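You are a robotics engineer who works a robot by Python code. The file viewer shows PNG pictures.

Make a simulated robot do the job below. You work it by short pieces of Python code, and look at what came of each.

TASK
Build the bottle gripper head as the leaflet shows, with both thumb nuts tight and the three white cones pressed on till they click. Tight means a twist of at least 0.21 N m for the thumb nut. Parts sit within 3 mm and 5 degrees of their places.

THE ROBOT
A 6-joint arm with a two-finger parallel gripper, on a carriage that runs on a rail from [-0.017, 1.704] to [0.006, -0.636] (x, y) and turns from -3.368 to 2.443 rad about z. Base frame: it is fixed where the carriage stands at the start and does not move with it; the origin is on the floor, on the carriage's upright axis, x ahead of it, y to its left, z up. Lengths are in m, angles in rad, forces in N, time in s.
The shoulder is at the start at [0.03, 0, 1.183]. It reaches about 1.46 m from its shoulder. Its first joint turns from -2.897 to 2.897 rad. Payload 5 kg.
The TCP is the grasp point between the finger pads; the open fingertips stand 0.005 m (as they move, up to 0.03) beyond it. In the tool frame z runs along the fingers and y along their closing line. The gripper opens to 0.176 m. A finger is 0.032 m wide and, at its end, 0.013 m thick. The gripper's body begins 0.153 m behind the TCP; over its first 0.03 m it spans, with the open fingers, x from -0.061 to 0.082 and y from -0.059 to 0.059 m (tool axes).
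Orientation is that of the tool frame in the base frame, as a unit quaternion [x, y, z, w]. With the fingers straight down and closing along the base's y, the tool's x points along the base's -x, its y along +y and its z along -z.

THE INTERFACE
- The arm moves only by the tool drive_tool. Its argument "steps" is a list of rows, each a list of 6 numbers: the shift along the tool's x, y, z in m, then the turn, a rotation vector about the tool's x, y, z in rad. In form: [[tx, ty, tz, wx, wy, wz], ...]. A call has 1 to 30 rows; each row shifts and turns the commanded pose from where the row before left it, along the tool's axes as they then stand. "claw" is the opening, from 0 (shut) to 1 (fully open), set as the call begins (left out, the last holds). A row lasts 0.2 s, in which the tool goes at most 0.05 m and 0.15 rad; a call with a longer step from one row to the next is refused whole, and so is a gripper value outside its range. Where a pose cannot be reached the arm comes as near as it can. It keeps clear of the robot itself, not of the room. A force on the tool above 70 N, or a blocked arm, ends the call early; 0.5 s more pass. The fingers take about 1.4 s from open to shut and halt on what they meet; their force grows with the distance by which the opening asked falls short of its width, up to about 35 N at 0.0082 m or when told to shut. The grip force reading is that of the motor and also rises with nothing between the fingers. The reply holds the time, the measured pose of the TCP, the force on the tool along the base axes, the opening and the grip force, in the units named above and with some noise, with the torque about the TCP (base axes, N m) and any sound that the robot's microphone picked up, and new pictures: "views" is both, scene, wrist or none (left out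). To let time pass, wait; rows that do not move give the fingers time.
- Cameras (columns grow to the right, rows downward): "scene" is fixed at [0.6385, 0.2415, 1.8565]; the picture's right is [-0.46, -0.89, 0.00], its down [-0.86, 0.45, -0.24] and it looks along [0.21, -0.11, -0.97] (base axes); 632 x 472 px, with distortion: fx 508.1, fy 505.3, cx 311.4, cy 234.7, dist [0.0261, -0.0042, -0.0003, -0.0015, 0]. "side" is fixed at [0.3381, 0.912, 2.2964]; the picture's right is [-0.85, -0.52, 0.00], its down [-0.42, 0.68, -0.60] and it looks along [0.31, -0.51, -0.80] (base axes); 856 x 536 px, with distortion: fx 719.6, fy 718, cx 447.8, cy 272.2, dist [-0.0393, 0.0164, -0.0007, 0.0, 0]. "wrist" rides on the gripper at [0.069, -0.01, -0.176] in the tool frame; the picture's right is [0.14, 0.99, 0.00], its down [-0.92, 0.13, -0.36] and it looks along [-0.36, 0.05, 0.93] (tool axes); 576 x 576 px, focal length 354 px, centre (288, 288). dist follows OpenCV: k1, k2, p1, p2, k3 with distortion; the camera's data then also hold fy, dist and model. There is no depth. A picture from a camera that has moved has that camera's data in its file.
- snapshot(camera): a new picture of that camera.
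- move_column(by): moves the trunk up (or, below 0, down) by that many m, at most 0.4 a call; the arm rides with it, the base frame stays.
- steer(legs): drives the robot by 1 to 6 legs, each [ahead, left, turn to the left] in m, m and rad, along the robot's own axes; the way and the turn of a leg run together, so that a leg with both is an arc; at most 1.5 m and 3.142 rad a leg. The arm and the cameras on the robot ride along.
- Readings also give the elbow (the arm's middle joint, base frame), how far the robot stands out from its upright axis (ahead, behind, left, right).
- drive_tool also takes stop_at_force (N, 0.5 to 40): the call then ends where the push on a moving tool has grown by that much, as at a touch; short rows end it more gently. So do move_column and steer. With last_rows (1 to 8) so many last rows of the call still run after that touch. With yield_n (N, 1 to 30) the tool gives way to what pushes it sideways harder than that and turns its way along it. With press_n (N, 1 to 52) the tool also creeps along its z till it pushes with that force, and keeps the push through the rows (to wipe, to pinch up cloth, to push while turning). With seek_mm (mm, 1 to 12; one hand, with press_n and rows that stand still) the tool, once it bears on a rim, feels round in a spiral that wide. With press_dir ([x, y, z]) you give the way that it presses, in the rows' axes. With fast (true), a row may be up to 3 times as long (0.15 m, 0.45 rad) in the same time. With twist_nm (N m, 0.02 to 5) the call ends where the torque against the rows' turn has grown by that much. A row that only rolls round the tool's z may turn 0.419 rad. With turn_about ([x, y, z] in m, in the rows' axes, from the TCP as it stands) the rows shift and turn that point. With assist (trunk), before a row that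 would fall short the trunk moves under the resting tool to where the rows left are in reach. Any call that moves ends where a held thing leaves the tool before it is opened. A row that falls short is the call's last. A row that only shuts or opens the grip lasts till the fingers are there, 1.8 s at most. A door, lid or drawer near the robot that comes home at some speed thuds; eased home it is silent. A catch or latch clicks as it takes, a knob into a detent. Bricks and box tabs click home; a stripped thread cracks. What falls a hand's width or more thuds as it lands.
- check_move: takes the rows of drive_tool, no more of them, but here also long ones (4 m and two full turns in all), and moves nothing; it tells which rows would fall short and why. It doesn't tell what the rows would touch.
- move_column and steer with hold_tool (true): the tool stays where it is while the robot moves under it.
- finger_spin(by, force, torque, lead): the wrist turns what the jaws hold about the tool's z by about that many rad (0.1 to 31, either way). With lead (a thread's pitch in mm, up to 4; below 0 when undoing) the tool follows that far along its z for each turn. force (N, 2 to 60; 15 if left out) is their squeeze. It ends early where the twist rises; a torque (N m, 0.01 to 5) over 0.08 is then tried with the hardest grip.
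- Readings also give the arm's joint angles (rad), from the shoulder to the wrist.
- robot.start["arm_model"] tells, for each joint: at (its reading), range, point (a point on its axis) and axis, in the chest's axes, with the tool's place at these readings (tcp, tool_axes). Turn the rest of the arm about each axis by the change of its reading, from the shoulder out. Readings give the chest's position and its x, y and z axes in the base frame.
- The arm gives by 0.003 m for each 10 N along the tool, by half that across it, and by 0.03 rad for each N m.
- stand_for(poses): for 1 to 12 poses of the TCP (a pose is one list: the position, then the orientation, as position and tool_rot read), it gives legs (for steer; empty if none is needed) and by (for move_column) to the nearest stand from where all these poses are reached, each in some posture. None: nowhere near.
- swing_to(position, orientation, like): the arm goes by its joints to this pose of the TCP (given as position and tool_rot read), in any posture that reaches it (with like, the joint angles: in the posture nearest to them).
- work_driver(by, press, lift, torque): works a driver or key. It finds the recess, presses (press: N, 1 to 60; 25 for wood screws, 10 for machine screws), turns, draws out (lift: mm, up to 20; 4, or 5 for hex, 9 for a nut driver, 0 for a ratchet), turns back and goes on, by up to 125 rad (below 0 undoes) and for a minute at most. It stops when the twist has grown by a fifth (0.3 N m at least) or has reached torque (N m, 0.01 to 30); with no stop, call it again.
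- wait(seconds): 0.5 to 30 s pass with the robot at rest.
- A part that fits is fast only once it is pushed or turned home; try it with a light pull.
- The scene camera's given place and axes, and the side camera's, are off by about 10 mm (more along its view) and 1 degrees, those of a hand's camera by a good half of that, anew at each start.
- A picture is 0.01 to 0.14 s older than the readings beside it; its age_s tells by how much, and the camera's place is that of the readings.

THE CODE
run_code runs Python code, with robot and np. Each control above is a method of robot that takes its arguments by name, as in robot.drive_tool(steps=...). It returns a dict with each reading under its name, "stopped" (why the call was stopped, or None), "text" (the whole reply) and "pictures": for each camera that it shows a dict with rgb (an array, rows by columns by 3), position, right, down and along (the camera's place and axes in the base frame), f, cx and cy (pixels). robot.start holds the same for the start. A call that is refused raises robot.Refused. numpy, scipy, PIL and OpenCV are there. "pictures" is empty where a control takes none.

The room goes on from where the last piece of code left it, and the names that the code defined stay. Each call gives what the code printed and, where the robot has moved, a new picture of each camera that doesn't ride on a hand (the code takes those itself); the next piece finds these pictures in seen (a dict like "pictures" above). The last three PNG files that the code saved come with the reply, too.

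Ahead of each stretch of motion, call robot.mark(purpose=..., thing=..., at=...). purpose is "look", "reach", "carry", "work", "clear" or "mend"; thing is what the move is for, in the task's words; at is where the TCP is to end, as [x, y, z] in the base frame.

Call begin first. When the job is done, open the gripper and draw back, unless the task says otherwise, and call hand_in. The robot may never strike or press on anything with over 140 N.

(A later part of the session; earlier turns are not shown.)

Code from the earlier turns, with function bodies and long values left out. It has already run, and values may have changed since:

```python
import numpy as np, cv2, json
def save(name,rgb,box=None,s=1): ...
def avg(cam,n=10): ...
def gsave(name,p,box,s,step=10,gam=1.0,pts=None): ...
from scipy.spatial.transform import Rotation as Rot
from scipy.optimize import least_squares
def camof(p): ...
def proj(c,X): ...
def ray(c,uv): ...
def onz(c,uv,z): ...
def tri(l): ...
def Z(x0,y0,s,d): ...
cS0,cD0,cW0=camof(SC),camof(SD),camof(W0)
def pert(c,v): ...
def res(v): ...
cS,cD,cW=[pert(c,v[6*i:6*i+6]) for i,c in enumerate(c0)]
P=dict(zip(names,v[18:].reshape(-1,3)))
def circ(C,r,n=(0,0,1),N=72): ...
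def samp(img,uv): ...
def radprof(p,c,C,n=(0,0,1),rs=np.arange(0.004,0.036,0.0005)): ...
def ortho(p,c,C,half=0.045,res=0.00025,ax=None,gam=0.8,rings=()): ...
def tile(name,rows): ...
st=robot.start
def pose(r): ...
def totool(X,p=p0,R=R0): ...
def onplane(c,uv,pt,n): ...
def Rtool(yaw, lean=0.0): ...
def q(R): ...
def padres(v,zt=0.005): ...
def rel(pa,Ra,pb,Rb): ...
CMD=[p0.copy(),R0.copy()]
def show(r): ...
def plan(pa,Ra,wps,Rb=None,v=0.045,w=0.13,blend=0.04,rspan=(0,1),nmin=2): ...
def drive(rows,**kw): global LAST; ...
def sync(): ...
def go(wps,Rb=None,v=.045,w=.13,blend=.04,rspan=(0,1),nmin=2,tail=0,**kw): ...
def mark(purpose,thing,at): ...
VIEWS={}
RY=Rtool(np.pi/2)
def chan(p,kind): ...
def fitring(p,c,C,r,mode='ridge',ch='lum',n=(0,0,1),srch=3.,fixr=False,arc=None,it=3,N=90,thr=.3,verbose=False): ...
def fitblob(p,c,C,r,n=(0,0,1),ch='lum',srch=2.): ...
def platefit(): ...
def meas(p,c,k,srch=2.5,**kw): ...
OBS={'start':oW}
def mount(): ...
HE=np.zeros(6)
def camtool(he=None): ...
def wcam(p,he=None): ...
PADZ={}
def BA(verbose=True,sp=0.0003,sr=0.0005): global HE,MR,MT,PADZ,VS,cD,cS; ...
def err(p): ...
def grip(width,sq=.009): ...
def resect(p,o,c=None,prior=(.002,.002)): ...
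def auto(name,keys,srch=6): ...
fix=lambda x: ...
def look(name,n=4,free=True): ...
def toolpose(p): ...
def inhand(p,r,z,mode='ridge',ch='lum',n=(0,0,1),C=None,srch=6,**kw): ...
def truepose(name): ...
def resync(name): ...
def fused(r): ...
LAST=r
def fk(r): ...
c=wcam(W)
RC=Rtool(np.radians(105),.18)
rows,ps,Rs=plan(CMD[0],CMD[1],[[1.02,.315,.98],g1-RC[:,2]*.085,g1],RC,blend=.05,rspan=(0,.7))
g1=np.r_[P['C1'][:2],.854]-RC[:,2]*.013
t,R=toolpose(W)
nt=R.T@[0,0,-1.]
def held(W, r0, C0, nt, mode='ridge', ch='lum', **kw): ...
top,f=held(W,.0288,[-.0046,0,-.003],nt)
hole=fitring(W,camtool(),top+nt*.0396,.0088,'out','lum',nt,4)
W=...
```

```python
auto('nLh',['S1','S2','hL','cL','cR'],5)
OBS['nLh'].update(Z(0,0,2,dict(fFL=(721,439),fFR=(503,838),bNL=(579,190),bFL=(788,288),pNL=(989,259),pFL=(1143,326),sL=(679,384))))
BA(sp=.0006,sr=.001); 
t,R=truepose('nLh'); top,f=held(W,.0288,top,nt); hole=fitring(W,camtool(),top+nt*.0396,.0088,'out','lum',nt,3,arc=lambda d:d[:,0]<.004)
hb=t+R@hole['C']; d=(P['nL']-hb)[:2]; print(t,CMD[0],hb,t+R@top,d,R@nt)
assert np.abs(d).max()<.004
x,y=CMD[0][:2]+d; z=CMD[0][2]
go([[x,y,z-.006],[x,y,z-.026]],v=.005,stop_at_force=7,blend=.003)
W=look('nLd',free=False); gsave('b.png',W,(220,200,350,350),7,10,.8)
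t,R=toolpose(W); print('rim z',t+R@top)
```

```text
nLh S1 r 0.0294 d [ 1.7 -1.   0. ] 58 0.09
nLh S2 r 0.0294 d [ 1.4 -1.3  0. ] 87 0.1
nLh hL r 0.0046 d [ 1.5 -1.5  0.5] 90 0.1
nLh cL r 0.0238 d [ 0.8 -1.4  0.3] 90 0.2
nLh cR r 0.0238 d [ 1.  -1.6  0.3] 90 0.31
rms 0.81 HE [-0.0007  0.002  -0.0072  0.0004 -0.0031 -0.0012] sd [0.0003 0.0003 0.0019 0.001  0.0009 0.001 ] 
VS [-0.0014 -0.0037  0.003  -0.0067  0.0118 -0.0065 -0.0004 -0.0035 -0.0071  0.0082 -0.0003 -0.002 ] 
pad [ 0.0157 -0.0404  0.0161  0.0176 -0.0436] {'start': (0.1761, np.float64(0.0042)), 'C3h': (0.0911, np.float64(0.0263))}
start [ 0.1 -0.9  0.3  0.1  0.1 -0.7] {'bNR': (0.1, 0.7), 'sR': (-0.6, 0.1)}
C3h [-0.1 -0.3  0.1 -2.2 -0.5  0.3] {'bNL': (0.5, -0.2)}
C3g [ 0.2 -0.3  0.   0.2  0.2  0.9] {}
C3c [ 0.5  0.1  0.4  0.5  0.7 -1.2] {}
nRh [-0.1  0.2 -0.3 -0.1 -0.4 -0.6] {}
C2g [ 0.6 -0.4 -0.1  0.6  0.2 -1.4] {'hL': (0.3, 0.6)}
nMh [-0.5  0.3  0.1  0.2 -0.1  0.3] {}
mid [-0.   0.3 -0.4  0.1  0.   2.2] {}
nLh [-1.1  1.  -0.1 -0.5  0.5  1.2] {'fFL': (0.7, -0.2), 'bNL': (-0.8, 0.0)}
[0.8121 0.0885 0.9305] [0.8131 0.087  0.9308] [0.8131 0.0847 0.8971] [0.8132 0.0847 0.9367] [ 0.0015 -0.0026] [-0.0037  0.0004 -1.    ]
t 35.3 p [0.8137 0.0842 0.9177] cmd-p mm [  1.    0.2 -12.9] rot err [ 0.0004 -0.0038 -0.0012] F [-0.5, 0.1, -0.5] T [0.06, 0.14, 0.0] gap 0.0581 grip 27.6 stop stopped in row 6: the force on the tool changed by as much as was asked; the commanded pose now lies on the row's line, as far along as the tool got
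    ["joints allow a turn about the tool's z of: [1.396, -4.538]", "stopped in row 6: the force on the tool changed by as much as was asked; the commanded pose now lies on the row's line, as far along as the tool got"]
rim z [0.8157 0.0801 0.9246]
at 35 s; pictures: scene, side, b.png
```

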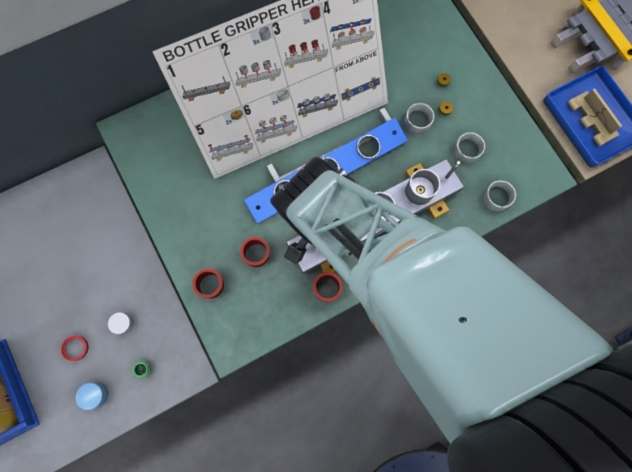

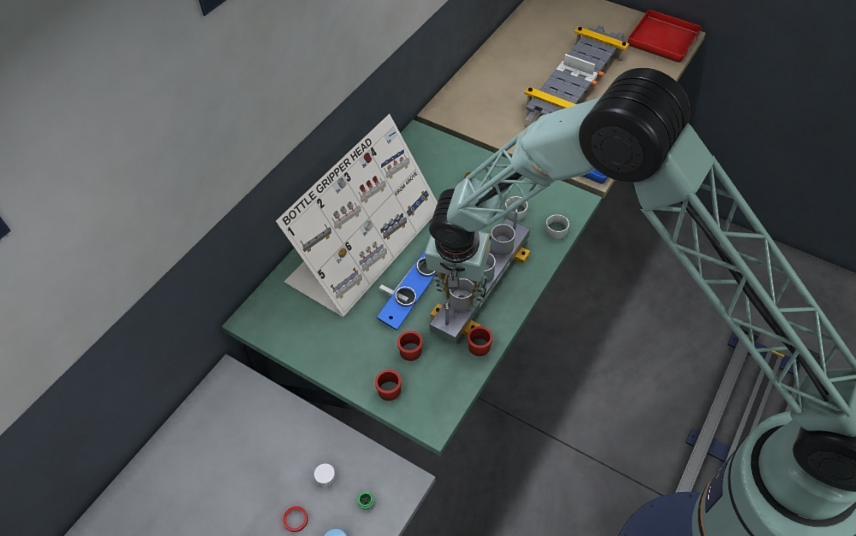

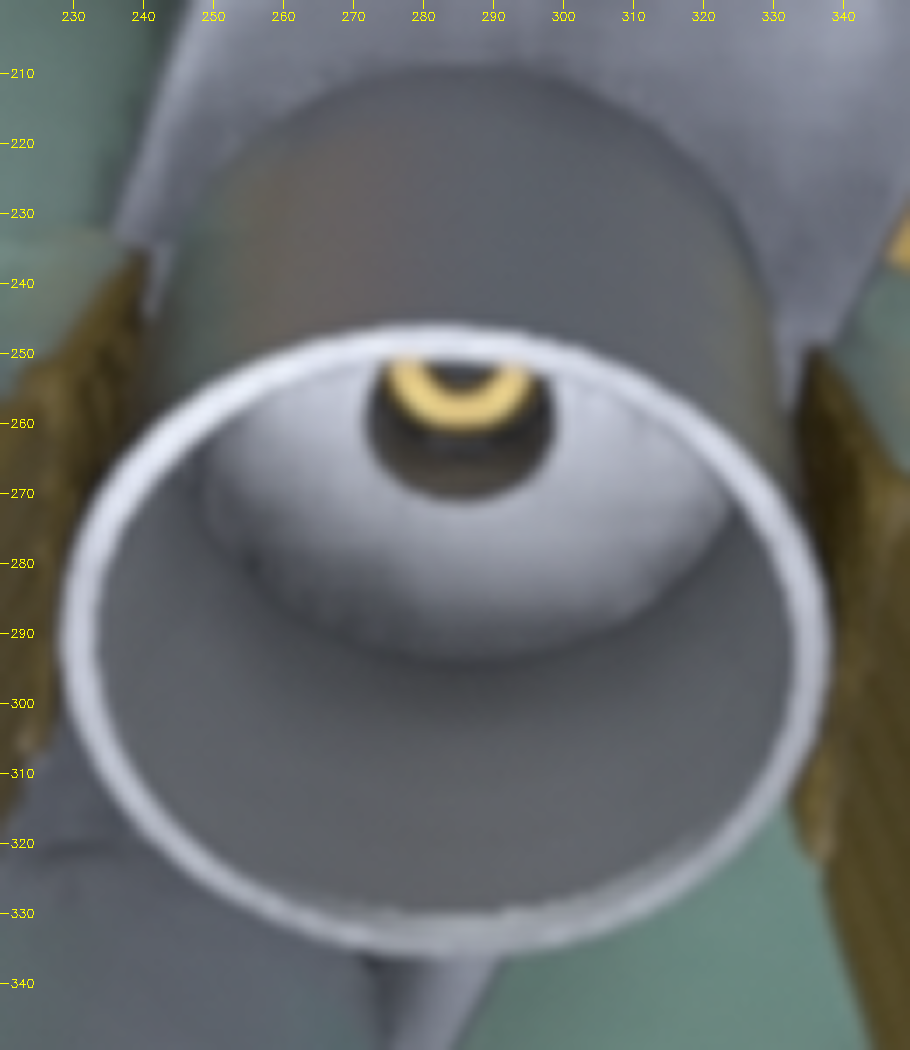

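```python
auto('nLd',['S1','S2','hL','cL','cR'],5)
c,s=resect(W,OBS['nLd'],prior=(.001,.0012)); t,R=truepose('nLd'); print(t,s.fun.round(1))
print('nipple',P['nL'],proj(c,P['nL']))
f=fitring(W,c,P['nL'],.0068,'in','yel',srch=3,arc=lambda d:d[:,1]<-.001); print(f)
for z in [.9235,.9245,.9255]:
    f=fitring(W,c,np.r_[P['nL'][:2],z],.0288,'ridge','lum',srch=6); g=fitring(W,c,np.r_[P['nL'][:2],z-.0396],.0088,'out','lum',srch=5,arc=lambda d:d[:,1]<.004)
    b=fitring(W,c,np.r_[P['nL'][:2],z-.0515],.030,'out','lum',srch=5,fixr=True,arc=lambda d:d[:,1]>.012)
    print(z,'rim',f['C'],f['r'],'hole',g['C'],g['r'],'bottom',b['C'])
gsave('a.png',W,(220,200,350,350),7,10,.8,np.vstack([proj(c,circ(P['nL'],.0068,N=24)),proj(c,circ(np.r_[P['nL'][:2],.8731],.030))]))
```

```text
nLd S1 r 0.0294 d [ 0.4 -0.5  0. ] 52 0.1
nLd S2 r 0.0294 d [ 0.2 -0.9  0. ] 88 0.1
nLd hL r 0.0047 d [ 0.5 -0.7  0.2] 90 0.1
nLd cL r 0.0238 d [ 0.2 -0.6  0.1] 90 0.2
nLd cR r 0.0238 d [ 0.5 -0.6  0.2] 90 0.4
[0.8143 0.0846 0.918 ] [-0.4  0.2  0.1 -0.7 -0.3 -0.5  0.9  1.2 -0.3  0.7 -0.4 -0.1 -0.2 -0.2]
nipple [0.8146 0.0821 0.8748] [[285.5695 250.9061]]
{'C': array([0.8146, 0.0818, 0.8748]), 'r': np.float64(0.006938630227431087), 'uv': array([285.3164, 251.2976]), 'n': 39, 'mad': 0.011671991578097528}
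0.9235 rim [0.8157 0.0794 0.9235] 0.028461380596103467 hole [0.8153 0.0807 0.8839] 0.008811619679746528 bottom [0.8154 0.0802 0.872 ]
0.9245 rim [0.8155 0.08   0.9245] 0.028282478349850995 hole [0.8152 0.0811 0.8849] 0.00876986523696787 bottom [0.8153 0.0805 0.873 ]
0.9255 rim [0.8153 0.0806 0.9255] 0.02811972749593308 hole [0.815  0.0816 0.8859] 0.0087295338144325 bottom [0.8151 0.0808 0.874 ]
at 35 s; pictures: a.png
```

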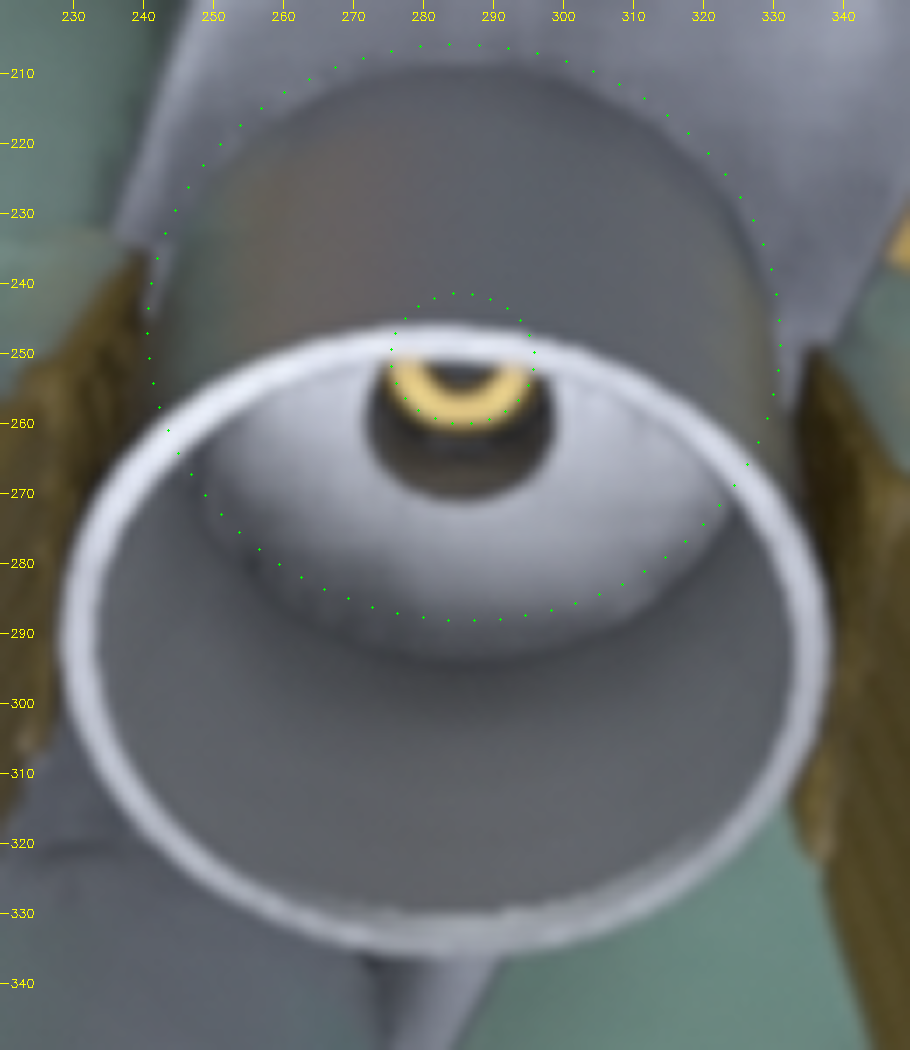

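```python
CMD[0]=t.copy()
x,y=t[:2]+[-.0005,.0012]; z=t[2]
mark('carry','metal cup',[x,y,z-.0115])
rows=[rel(CMD[0],CMD[1],[x,y,z+.0003],CMD[1]),[0]*6]+[list(CMD[1].T@[0,0,-.004])+[0,0,0]]*4
drive(rows,stop_at_force=7)
W=look('nLe',free=False); gsave('b.png',W,(220,200,350,350),7,10,.8)
auto('nLe',['S1','S2','hL','cL','cR'],5); t,R=truepose('nLe'); print(t,'dz',t[2]-z)
```

```text
t 37.0 p [0.8141 0.0846 0.911 ] cmd-p mm [-0.3  1.2 -8.7] rot err [ 0.0016 -0.0022 -0.0013] F [0.1, 0.4, -1.1] T [0.04, 0.03, 0.01] gap 0.0581 grip 27.3 stop stopped in row 6: the force on the tool changed by as much as was asked; the commanded pose now lies on the row's line, as far along as the tool got
    ["joints allow a turn about the tool's z of: [1.396, -4.538]", "stopped in row 6: the force on the tool changed by as much as was asked; the commanded pose now lies on the row's line, as far along as the tool got"]
nLe S1 r 0.0294 d [ 0.5 -0.9  0. ] 53 0.1
nLe S2 r 0.0294 d [ 0.4 -1.1  0. ] 87 0.1
nLe hL r 0.0046 d [ 0.5 -1.   0.2] 90 0.1
nLe cL r 0.0238 d [ 0.2 -0.8  0.1] 90 0.21
nLe cR r 0.0238 d [ 0.6 -0.8  0.2] 90 0.37
[0.8136 0.0858 0.9104] dz -0.007571976993942853
at 37 s; pictures: scene, side, b.png
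```

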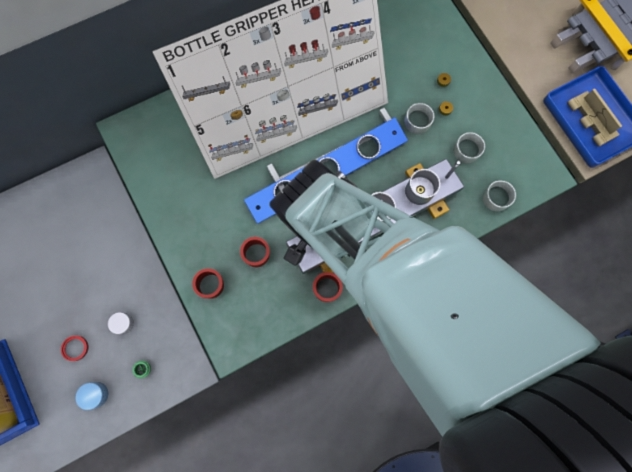

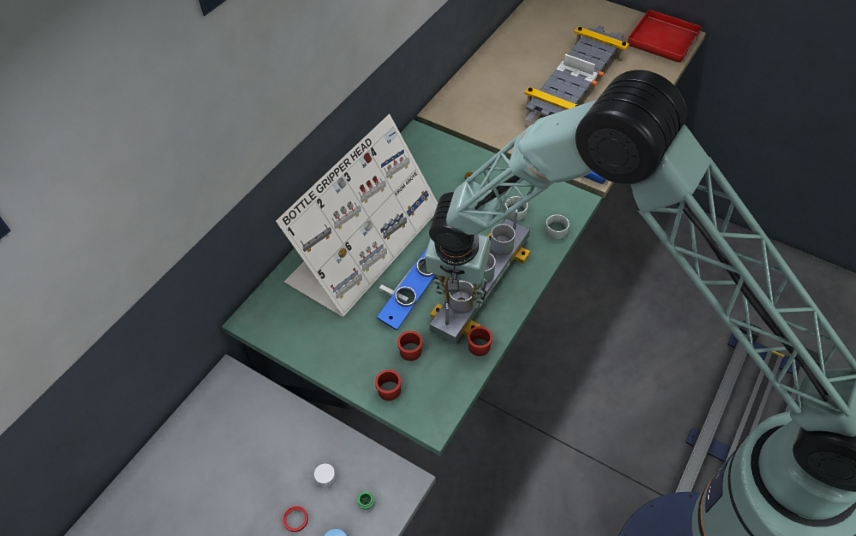

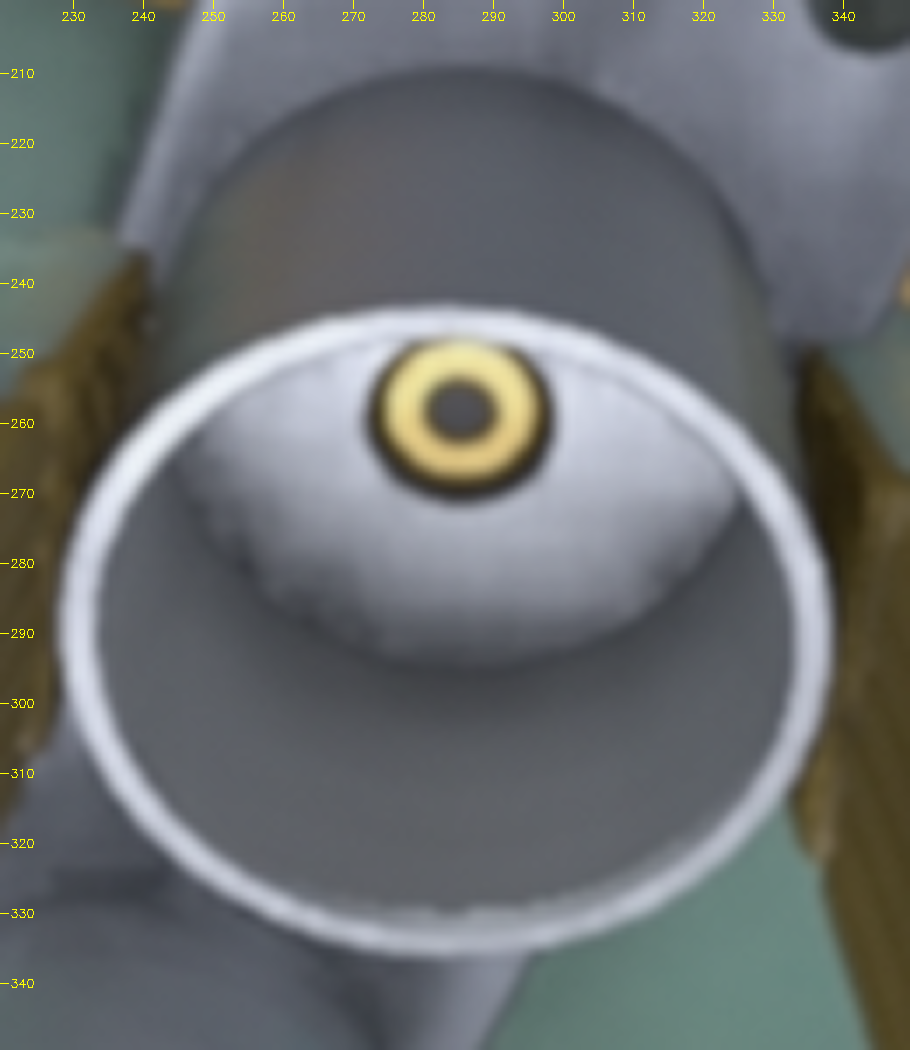

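```python
print({k:P[k] for k in ['S1','S2','S3','nL','bNL','N1','K1','C1','sL']},PADZ)
def vc(name): return resect(VIEWS[name],OBS[name],prior=(.0007,.0012))[0]
def side(p,c,C,half=(.04,.035),res=.000125,gam=.6,marks=()):
    # vertical plane through the near side of a round part, facing the camera
    d=(c['t']-C)*[1,1,0]; d/=np.linalg.norm(d); a=np.cross([0,0,1],d)
    return a,d
ims=[]
for nm,k in [('C3g','S2'),('C3h','S2'),('C2g','S3'),('C3h','S3')]:
    c=vc(nm); C=P[k]; a,d=side(None,c,C)
    im=ortho(VIEWS[nm],c,C+d*.0295-[0,0,.02],half=(.035,.04),res=.0002,ax=(a,np.array([0,0,-1.])),gam=.55)
    for z in range(0,55,5): cv2.line(im,(165,int((20+z)/.2)),(185,int((20+z)/.2)),(0,255,0),1)
    ims.append(im)
tile('a.png',[ims])
for nm,k in [('C3g','S2'),('C3h','S2'),('C2g','S3'),('C3h','S3'),('C3h','S1'),('nLh','S1')]:
    c=vc(nm); C=P[k]; a,d=side(None,c,C); out=[]
    for L in [.044,.047,.050]:
        f=fitring(VIEWS[nm],c,C-[0,0,L],.0255,'in','red',srch=4,arc=lambda e:e@d>.002); out.append((L,((f['C']-C)[:2]@d[:2]*1000).round(1),round(f['r'],4)))
    f=fitring(VIEWS[nm],c,C,.023,'out','r',srch=3)
    print(nm,k,out,'inner',f['r'])
```

```text
{'S1': array([0.8609, 0.2346, 0.8647]), 'S2': array([0.73  , 0.1396, 0.8644]), 'S3': array([0.8459, 0.3454, 0.8648]), 'nL': array([0.8146, 0.0821, 0.8748]), 'bNL': array([0.7785, 0.1687, 0.8627]), 'N1': array([ 0.9625, -0.2847,  0.8331]), 'K1': array([ 0.9674, -0.2166,  0.8476]), 'C1': array([1.1302, 0.2961, 0.87  ]), 'sL': array([0.8137, 0.1482, 0.9451])} {'start': np.float64(0.004249066668552319), 'C3h': np.float64(0.026333372633596246)}
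C3g S2 [(0.044, np.float64(0.3), np.float64(0.0255)), (0.047, np.float64(-2.0), np.float64(0.0259)), (0.05, np.float64(-4.3), np.float64(0.0262))] inner 0.022979565837657263
C3h S2 [(0.044, np.float64(0.1), np.float64(0.0254)), (0.047, np.float64(-1.7), np.float64(0.0256)), (0.05, np.float64(-3.6), np.float64(0.0259))] inner 0.022885304544181626
C2g S3 [(0.044, np.float64(-0.4), np.float64(0.026)), (0.047, np.float64(-2.1), np.float64(0.0263)), (0.05, np.float64(-3.7), np.float64(0.0267))] inner 0.02313908077789985
C3h S3 [(0.044, np.float64(-0.5), np.float64(0.0259)), (0.047, np.float64(-1.9), np.float64(0.0262)), (0.05, np.float64(-3.3), np.float64(0.0264))] inner 0.02307434444617724
C3h S1 [(0.044, np.float64(-0.7), np.float64(0.026)), (0.047, np.float64(-2.4), np.float64(0.0263)), (0.05, np.float64(-4.2), np.float64(0.0266))] inner 0.02295465891375114
nLh S1 [(0.044, np.float64(0.3), np.float64(0.0255)), (0.047, np.float64(-0.8), np.float64(0.0258)), (0.05, np.float64(-1.8), np.float64(0.0261))] inner 0.023183094322335146
at 37 s; pictures: a.png
```

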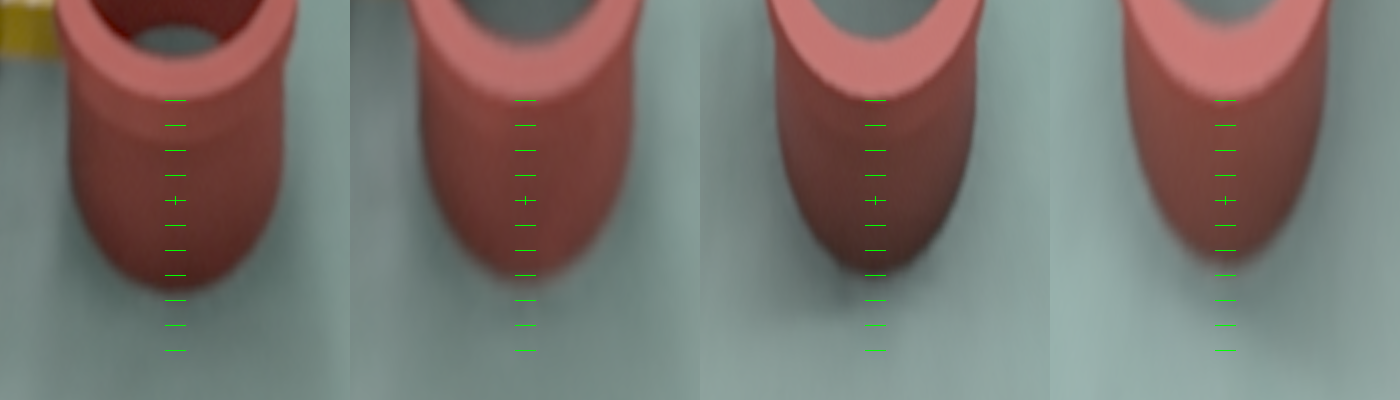

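```python
gsave('b.png',VIEWS['C3c'],(160,220,410,300),5,10,.6)
def ext_from_pins(uvL,uvR,gap):
    ct=camtool()
    s=least_squares(lambda z: np.r_[proj(ct,[.0161,-gap/2-.0176,z[0]-.0436])[0]-uvL,proj(ct,[.0161,gap/2+.0176,z[0]-.0436])[0]-uvR],[.03],x_scale=.01); return s.x[0],s.fun
print(ext_from_pins(np.array([193.7,248.2]),np.array([380.6,273.7]),.0588))
CMD[0]=t.copy()
mark('clear','metal cup',[t[0],t[1],1.0])
drive([[0]*6],claw=.47)
tg=np.r_[P['S1'][:2],P['S1'][2]-.007+.0285]
mark('reach','red sleeve',tg)
go([[t[0],t[1]+.006,1.01],[tg[0],tg[1],1.01],tg],RY,blend=.045,v=.04,rspan=(.2,.8))
W=look('S1g'); auto('S1g',['S1','S3','S2','hL'],5)
gsave('a.png',W,(0,0,576,576),2,50,.8)
```

```text
(np.float64(0.02889763853725229), array([ 0.0336,  0.0652, -0.0094, -0.0205]))
t 37.8 p [0.8136 0.0863 0.9103] cmd-p mm [-0.  -0.5  0.1] rot err [ 0.0012  0.0006 -0.0015] F [0.1, -0.2, 0.2] T [-0.01, -0.01, -0.02] gap 0.0824 grip 0.2 stop None
    ['mean force: [0.01, 0.17, -0.62]', "joints allow a turn about the tool's z of: [1.396, -4.538]"]
t 40.4 p [0.8609 0.2341 0.8841] cmd-p mm [-0.   0.5  2.1] rot err [ 0.     -0.0028 -0.    ] F [0.2, 0.6, -0.7] T [-0.01, -0.01, 0.02] gap 0.0824 grip 0.1 stop None
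    ["joints allow a turn about the tool's z of: [1.222, -4.538]"]
S1g S1 r 0.0293 d [-0.2  0.3  0. ] 87 0.19
S1g S3 r 0.0293 d [ 0.1 -0.   0. ] 66 0.18
S1g S2 r 0.0295 d [-0.3  0.1  0. ] 31 0.1
S1g hL r 0.0049 d [-0.6  2.2 -0.2] 75 0.4
at 40 s; pictures: scene, side, b.png, a.png
```

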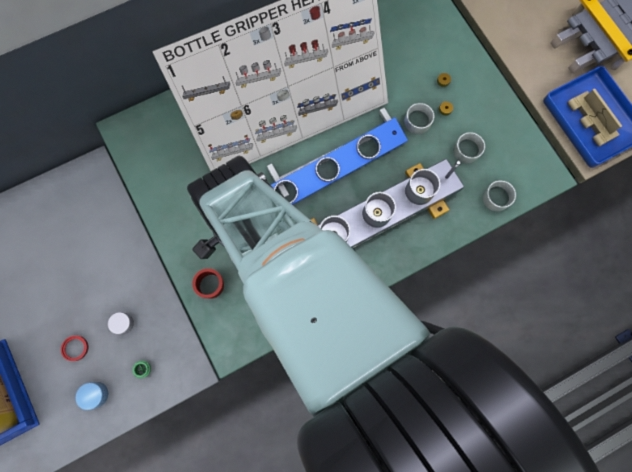

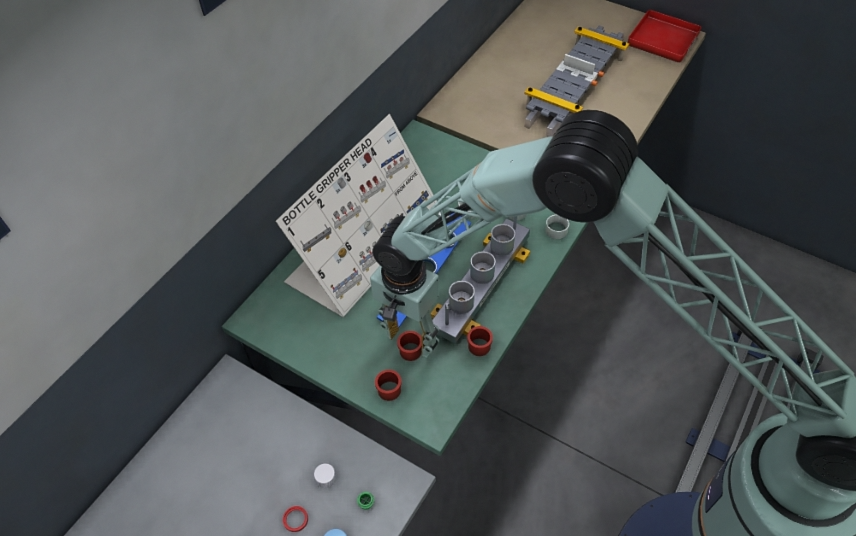

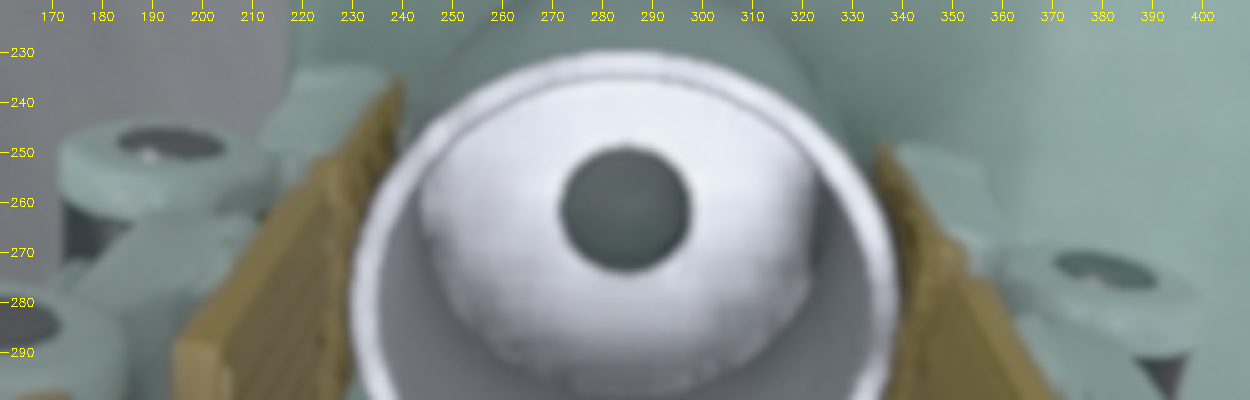

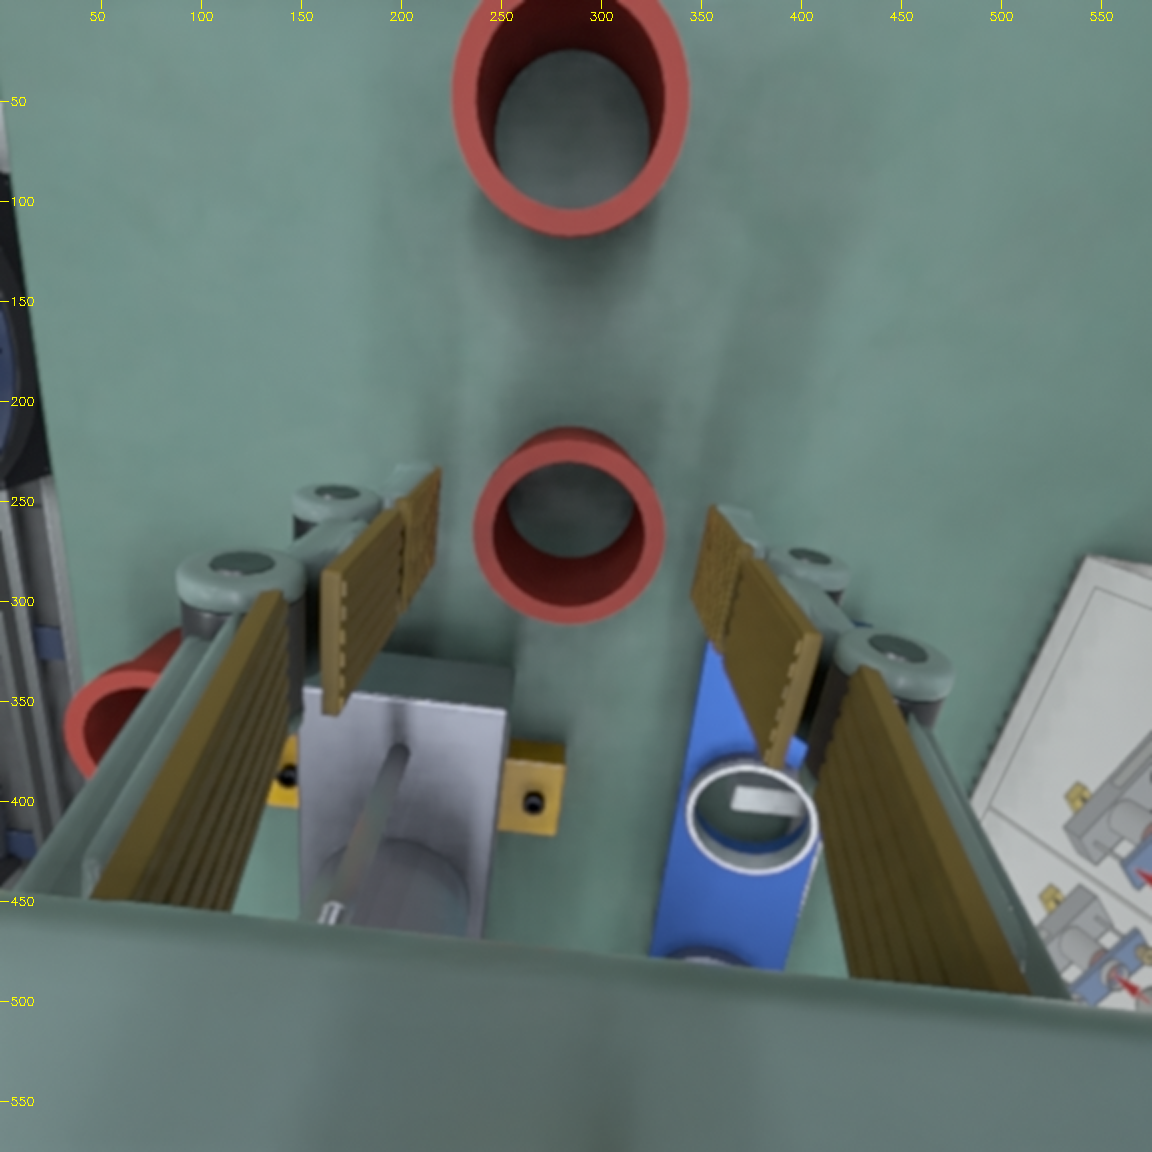

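```python
auto('S1g',['S1','S3','cL'],5); OBS['S1g'].update(Z(0,0,2,dict(fFL=(533,802),bFL=(506,710))))
resync('S1g'); print(CMD[0])
# where the cups stand
def cups(sc,sd=None,z=.9145):
    out={}
    for k in 'LMR':
        f=fitring(sc,cS,np.r_[P['n'+k][:2],z],.0288,'ridge','lum',srch=2)
        g=fitring(sd,cD,np.r_[P['n'+k][:2],z],.0288,'ridge','lum',srch=2)
        out[k]=tri([(cS,f['uv']),(cD,g['uv'])]); print(k,out[k],((out[k]-P['n'+k])*1000).round(1),f['mad'],g['mad'])
    return out
U=cups(seen['scene'],seen['side'])
tg=np.r_[P['S1'][:2],P['S1'][2]-.007+.0289]
drive([rel(CMD[0],CMD[1],tg,CMD[1]),[0]*6,[0]*6,[0]*6],claw=.050/.176)
W=look('S1c'); top=inhand(W,.0294,.0219,'in','red'); print(top)
if abs(LAST['finger_gap']-.058)<.003:
    n=P['nR']; xy=n[:2]-(RY@top['C'])[:2]
    mark('carry','red sleeve',[xy[0],xy[1],.9445])
    go([[tg[0],tg[1],1.04],[xy[0],xy[1],1.035],[xy[0],xy[1],.990]],RY,blend=.05)
    W=look('URh'); gsave('a.png',W,(0,0,576,576),2,50,.8)
```

```text
S1g S1 r 0.0293 d [-0.2  0.3  0. ] 87 0.19
S1g S3 r 0.0293 d [ 0.1 -0.   0. ] 66 0.18
S1g cL r 0.0239 d [-0.4  0.5 -0.1] 90 0.31
resync by [ 0.6 -0.6 -0.2] rot [-0.0008  0.0021  0.001 ]
[0.8614 0.234  0.8859]
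L [0.8142 0.0817 0.9163] [-0.4 -0.4 41.5] 0.09770031505168619 0.09789583497023246
M [ 0.8156 -0.0202  0.9153] [-0.  -0.8 40.3] 0.09787676934577863 0.09031792750151146
R [ 0.8167 -0.1212  0.9157] [ 0.  -0.5 40.7] 0.09815926262616717 0.08806186565568491
t 41.6 p [0.8601 0.2336 0.8853] cmd-p mm [0.8 1.  1.3] rot err [ 0.0028 -0.     -0.    ] F [-0.5, -0.3, 3.2] T [0.02, -0.03, 0.01] gap 0.0575 grip 27.6 stop None
    ['mean force: [-0.24, 0.14, 1.1]', "joints allow a turn about the tool's z of: [1.222, -4.538]"]
{'C': array([0.0004, 0.0001, 0.0219]), 'r': np.float64(0.029287258934667423), 'uv': array([284.8553, 267.8331]), 'n': 85, 'mad': 0.10478234553599738}
t 44.9 p [ 0.8174 -0.1205  0.9922] cmd-p mm [-0.8 -0.6 -2.2] rot err [ 0.0057 -0.     -0.    ] F [0.3, 0.1, 0.1] T [0.0, -0.05, -0.02] gap 0.0575 grip 27.4 stop None
    ["joints allow a turn about the tool's z of: [1.745, -4.189]"]
at 45 s; pictures: scene, side, a.png
```

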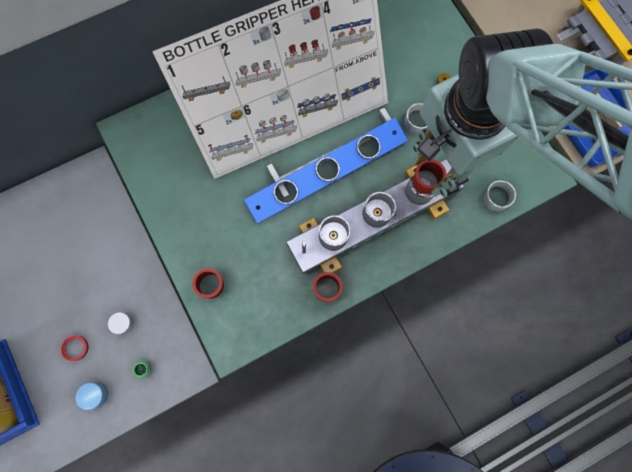

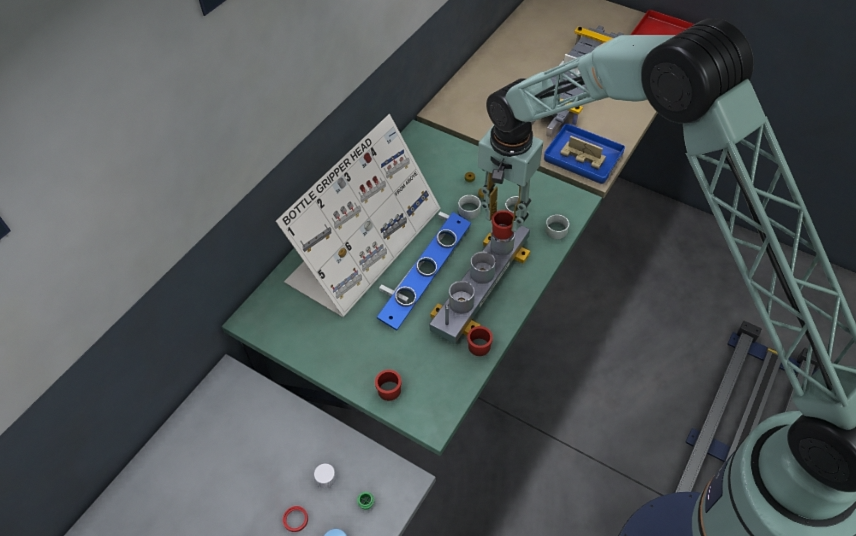

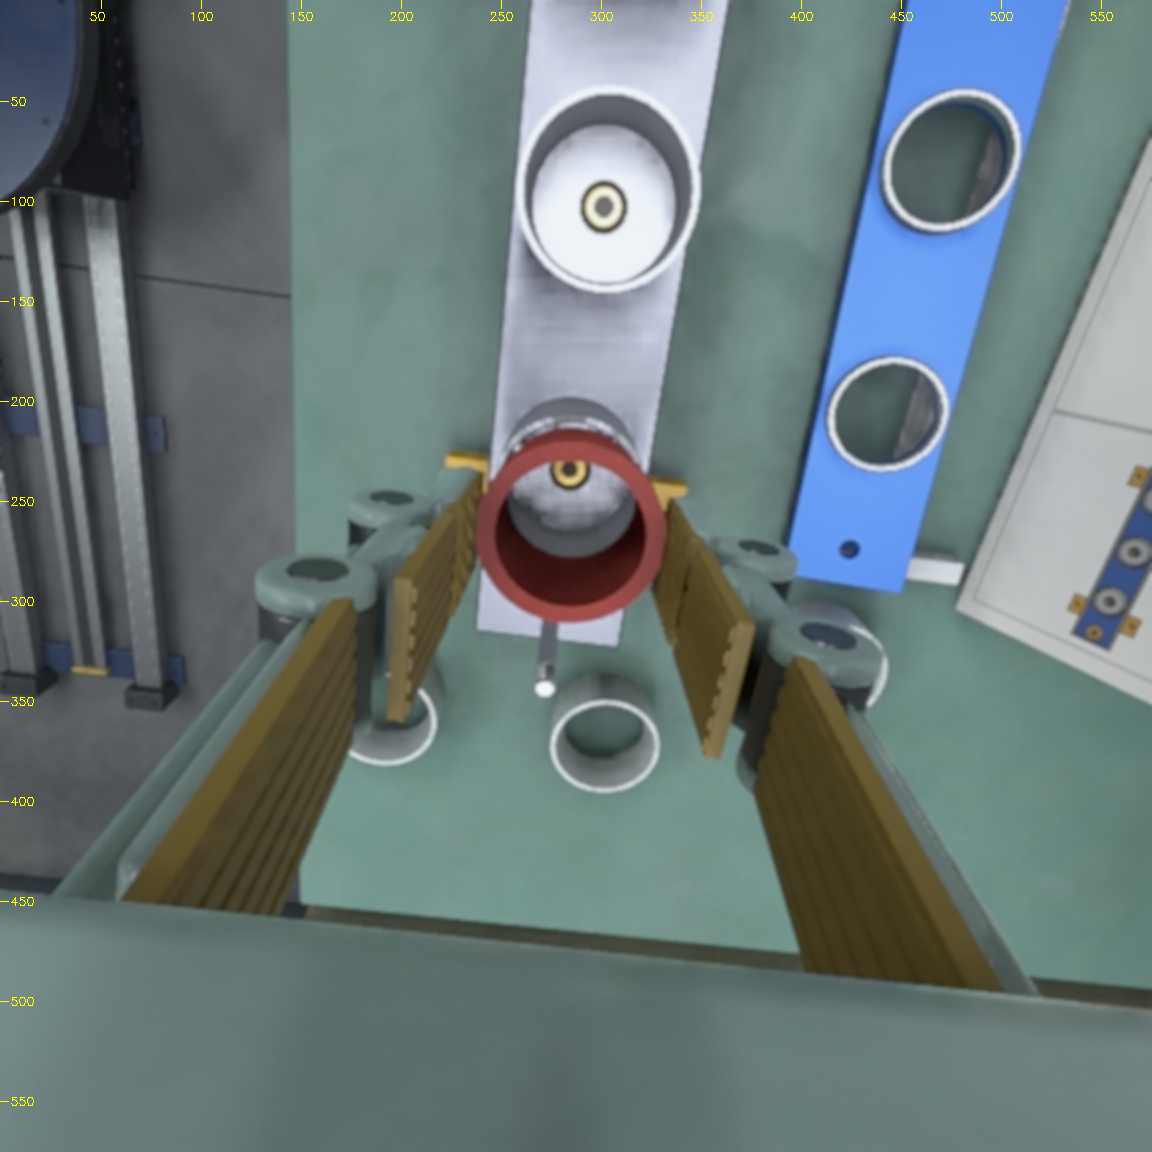

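```python
auto('URh',['nM','nR','cM','cR','hR','K2','sR'],4)
BA(sp=.0007,sr=.001,verbose=False)
def sleeve_fix(name,k,U):
    W=VIEWS[name]; t,R=truepose(name); c=vc(name)
    top=inhand(W,.0294,.0219,'in','red'); ti=inhand(W,.023,.0219,'out','r',srch=4)
    bot=inhand(W,.023,.0219+.0445,'out','red',srch=4,fixr=True,arc=lambda d:d[:,0]<.003)
    rim=fitring(W,c,U,.0288,'ridge','lum',srch=2.5,fixr=True,arc=lambda d:d@R[:,0]>.017)
    print('top',top['C'],top['r'],'inner',ti['C'],ti['r'],'bottom',bot['C'],bot['mad'])
    print('top in base',t+R@top['C'],'bottom',t+R@bot['C'],'cup',U,'rim arc',None if rim is None else rim['C'],'nipple',P['n'+k],'tcp',t)
    return t,R,t+R@top['C'],t+R@bot['C']
U=cups(seen['scene'],seen['side']) if 0 else U
t,R,tb,bb=sleeve_fix('URh','R',U['R'])
print(fitring(W,vc('URh'),U['M'],.0288,'ridge','lum',srch=2.5),U['M'],P['nM'])
```

```text
URh nM r 0.0035 d [-0.5 -0.5  0. ] 90 0.09
URh nR r 0.0032 d [-0.6 -0.7  0. ] 90 0.01
URh cM r 0.0239 d [-0.6 -0.5 -0.1] 90 0.1
URh cR r 0.0238 d [-0.4 -0.6 -0.1] 90 0.1
URh hR r 0.0046 d [-0.4 -0.9 -0.1] 90 0.09
URh K2 r 0.0286 d [-0.4 -1.1  0. ] 90 0.0
URh sR r 0.0034 d [-0.4 -0.7  0. ] 90 0.09
rms 0.79 HE [-0.0007  0.002  -0.0083  0.0008 -0.0033 -0.0011] sd [0.0002 0.0003 0.0019 0.001  0.0008 0.001 ] 
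VS [-0.0009 -0.0035  0.0044 -0.007   0.0123 -0.0067  0.0002 -0.0029 -0.0058  0.0079  0.     -0.0023] 
pad [ 0.0157 -0.0405  0.0161  0.0175 -0.0438] {'start': (0.1761, np.float64(0.0032)), 'C3h': (0.0911, np.float64(0.0253))}
top [0.0002 0.0003 0.0219] 0.029207507156962315 inner [-0.0002  0.0001  0.0219] 0.023143352472572834 bottom [-0.0003  0.0002  0.0664] 0.3931216478048759
top in base [ 0.8179 -0.1199  0.9689] bottom [ 0.8178 -0.1206  0.9244] cup [ 0.8167 -0.1212  0.9157] rim arc [ 0.8166 -0.1217  0.9157] nipple [ 0.8166 -0.1209  0.8761] tcp [ 0.8176 -0.1201  0.9908]
{'C': array([ 0.8157, -0.0202,  0.9153]), 'r': np.float64(0.028413151172171972), 'uv': array([303.5244,  97.113 ]), 'n': 90, 'mad': 0.1908526421145659} [ 0.8156 -0.0202  0.9153] [ 0.8156 -0.0196  0.8761]
at 45 s; pictures: none, as the robot has not moved
```

```python
import inspect
HEZ=-.0072
_pert=pert
def camtool(he=None):
    c=dict(cW0); c['t']=MT; c['R']=MR; h=np.array(HE if he is None else he,float); h[2]=HEZ; return pert(c,h)
BA(sp=.0007,sr=.001,verbose=False)
t,R,tb,bb=sleeve_fix('URh','R',U['R'])
d=(U['R']-(tb+bb)/2)[:2]; print(d)
x,y=CMD[0][:2]+d; z=CMD[0][2]
go([[x,y,z-.005],[x,y,.941]],v=.005,stop_at_force=7,blend=.003)
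W=look('URd',free=False); gsave('a.png',W,(200,180,380,360),5,10,.8)
auto('URd',['cM','cR','hR','K2','sR'],4); t,R=truepose('URd'); print(t,inhand(W,.0294,.0219,'in','red'))
```

```text
rms 0.79 HE [-0.0007  0.002  -0.      0.0008 -0.0034 -0.0011] sd [0.0002 0.0003 0.004  0.001  0.0008 0.001 ] 
VS [-0.0009 -0.0036  0.0033 -0.007   0.0123 -0.0067  0.0002 -0.0029 -0.0068  0.0079  0.0001 -0.0023] 
pad [ 0.0157 -0.0404  0.0161  0.0175 -0.0437] {'start': (0.1761, np.float64(0.0043)), 'C3h': (0.0911, np.float64(0.0263))}
top [0.0006 0.0003 0.0219] 0.029046090117588262 inner [0.0002 0.0001 0.0219] 0.023013050268885983 bottom [0.0001 0.0003 0.0664] 0.36971719707802614
top in base [ 0.8179 -0.1196  0.9689] bottom [ 0.8179 -0.1202  0.9244] cup [ 0.8167 -0.1212  0.9157] rim arc [ 0.8166 -0.1216  0.9157] nipple [ 0.8166 -0.121   0.875 ] tcp [ 0.8176 -0.1201  0.9908]
[-0.0011 -0.0013]
t 47.7 p [ 0.816  -0.1232  0.948 ] cmd-p mm [-0.5  0.8 -7. ] rot err [-0.  0. -0.] F [0.0, 2.8, -0.4] T [0.12, 0.03, -0.01] gap 0.0575 grip 26.9 stop stopped in row 12: the force on the tool changed by as much as was asked; the commanded pose now lies on the row's line, as far along as the tool got
    ["joints allow a turn about the tool's z of: [1.745, -4.189]", "stopped in row 12: the force on the tool changed by as much as was asked; the commanded pose now lies on the row's line, as far along as the tool got"]
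URd cM r 0.0238 d [-0.1  0.4 -0. ] 90 0.21
URd cR r 0.0238 d [-0.1  0.3 -0. ] 90 0.1
URd hR r 0.0047 d [-0.   0.2 -0. ] 90 0.1
URd K2 r 0.0286 d [-0.1 -0.1  0. ] 90 0.01
URd sR r 0.0033 d [-0.2 -0.1  0. ] 90 0.1
[ 0.8164 -0.1227  0.9475] {'C': array([0.0009, 0.0001, 0.0219]), 'r': np.float64(0.02909346898781503), 'uv': array([285.0108, 267.0789]), 'n': 90, 'mad': 0.2891068242934522}
at 48 s; pictures: scene, side, a.png
```

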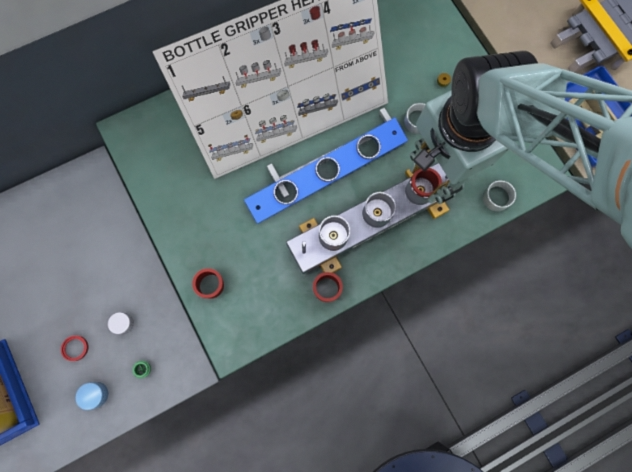

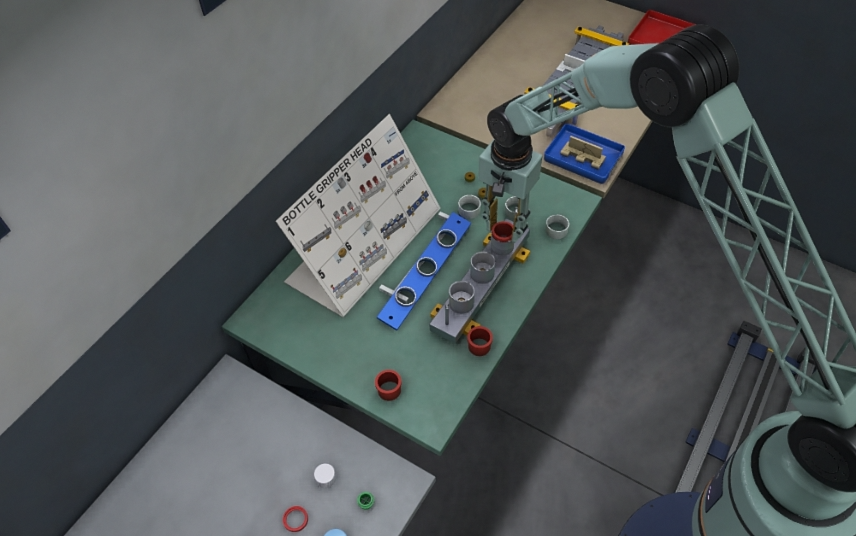

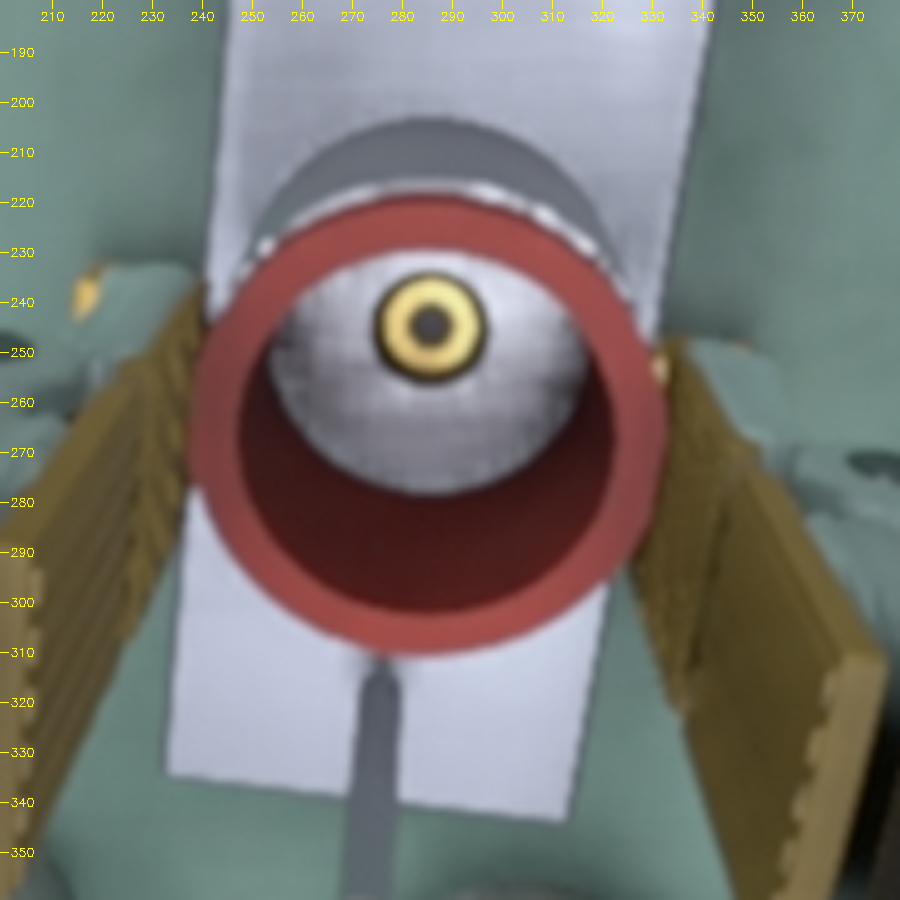

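```python
CMD[0]=t.copy()
mark('clear','red sleeve',[t[0],t[1],1.0])
drive([[0]*6],claw=.44)
W=look('URo',free=False); auto('URo',['cM','cR','hR','K2','sR'],4); t,R=truepose('URo'); CMD[0]=t.copy()
print(t,held(W,.0230,[0,0,.023],(0,0,1),'out','r'))
R150=Rtool(np.radians(150))
tg=np.r_[P['S2'][:2],P['S2'][2]-.006+.0289]
mark('reach','red sleeve',tg)
go([[t[0],t[1],1.0],[tg[0],tg[1],1.0],tg],R150,blend=.045,v=.04,rspan=(.1,.75))
W=look('S2g'); auto('S2g',['S2'],6); print(totool(P['S2'],*toolpose(W)),inhand(W,.0294,.0229,'in','red'))
gsave('a.png',W,(0,0,576,576),2,50,.8)
```

```text
t 48.5 p [ 0.8156 -0.1224  0.9472] cmd-p mm [ 0.8 -0.3  0.3] rot err [ 0.0042 -0.0014 -0.0014] F [0.0, 0.0, -0.7] T [-0.01, 0.0, 0.03] gap 0.0774 grip 0.2 stop None
    ['mean force: [0.18, 1.32, -0.14]', "joints allow a turn about the tool's z of: [1.745, -4.189]"]
URo cM r 0.0238 d [-0.1  0.4 -0. ] 90 0.2
URo cR r 0.0238 d [-0.1  0.3 -0. ] 90 0.1
URo hR r 0.0047 d [-0.1  0.2 -0. ] 90 0.1
URo K2 r 0.0287 d [-0.1 -0.3  0. ] 90 0.0
URo sR r 0.0033 d [-0.2  0.1  0. ] 90 0.1
[ 0.8163 -0.1233  0.9477] (array([0.0023, 0.0001, 0.0227]), {'C': array([0.0023, 0.0001, 0.0227]), 'r': np.float64(0.023004529340613752), 'uv': array([285.333 , 264.5164]), 'n': 67, 'mad': 0.08546464802395047})
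t 51.9 p [0.7293 0.1409 0.8866] cmd-p mm [ 0.6 -1.6  0.6] rot err [ 0.0072 -0.004  -0.0016] F [1.4, -0.1, -0.8] T [-0.02, -0.04, -0.02] gap 0.0774 grip 0.0 stop None
    ["joints allow a turn about the tool's z of: [2.443, -3.491]"]
S2g S2 r 0.0293 d [1.1 0.8 0. ] 84 0.29
[-0.0008 -0.0001  0.0228] {'C': array([-0.0013,  0.0011,  0.0229]), 'r': np.float64(0.02929089874340004), 'uv': array([286.1561, 270.1691]), 'n': 86, 'mad': 0.2704321997455371}
at 52 s; pictures: scene, side, a.png
```

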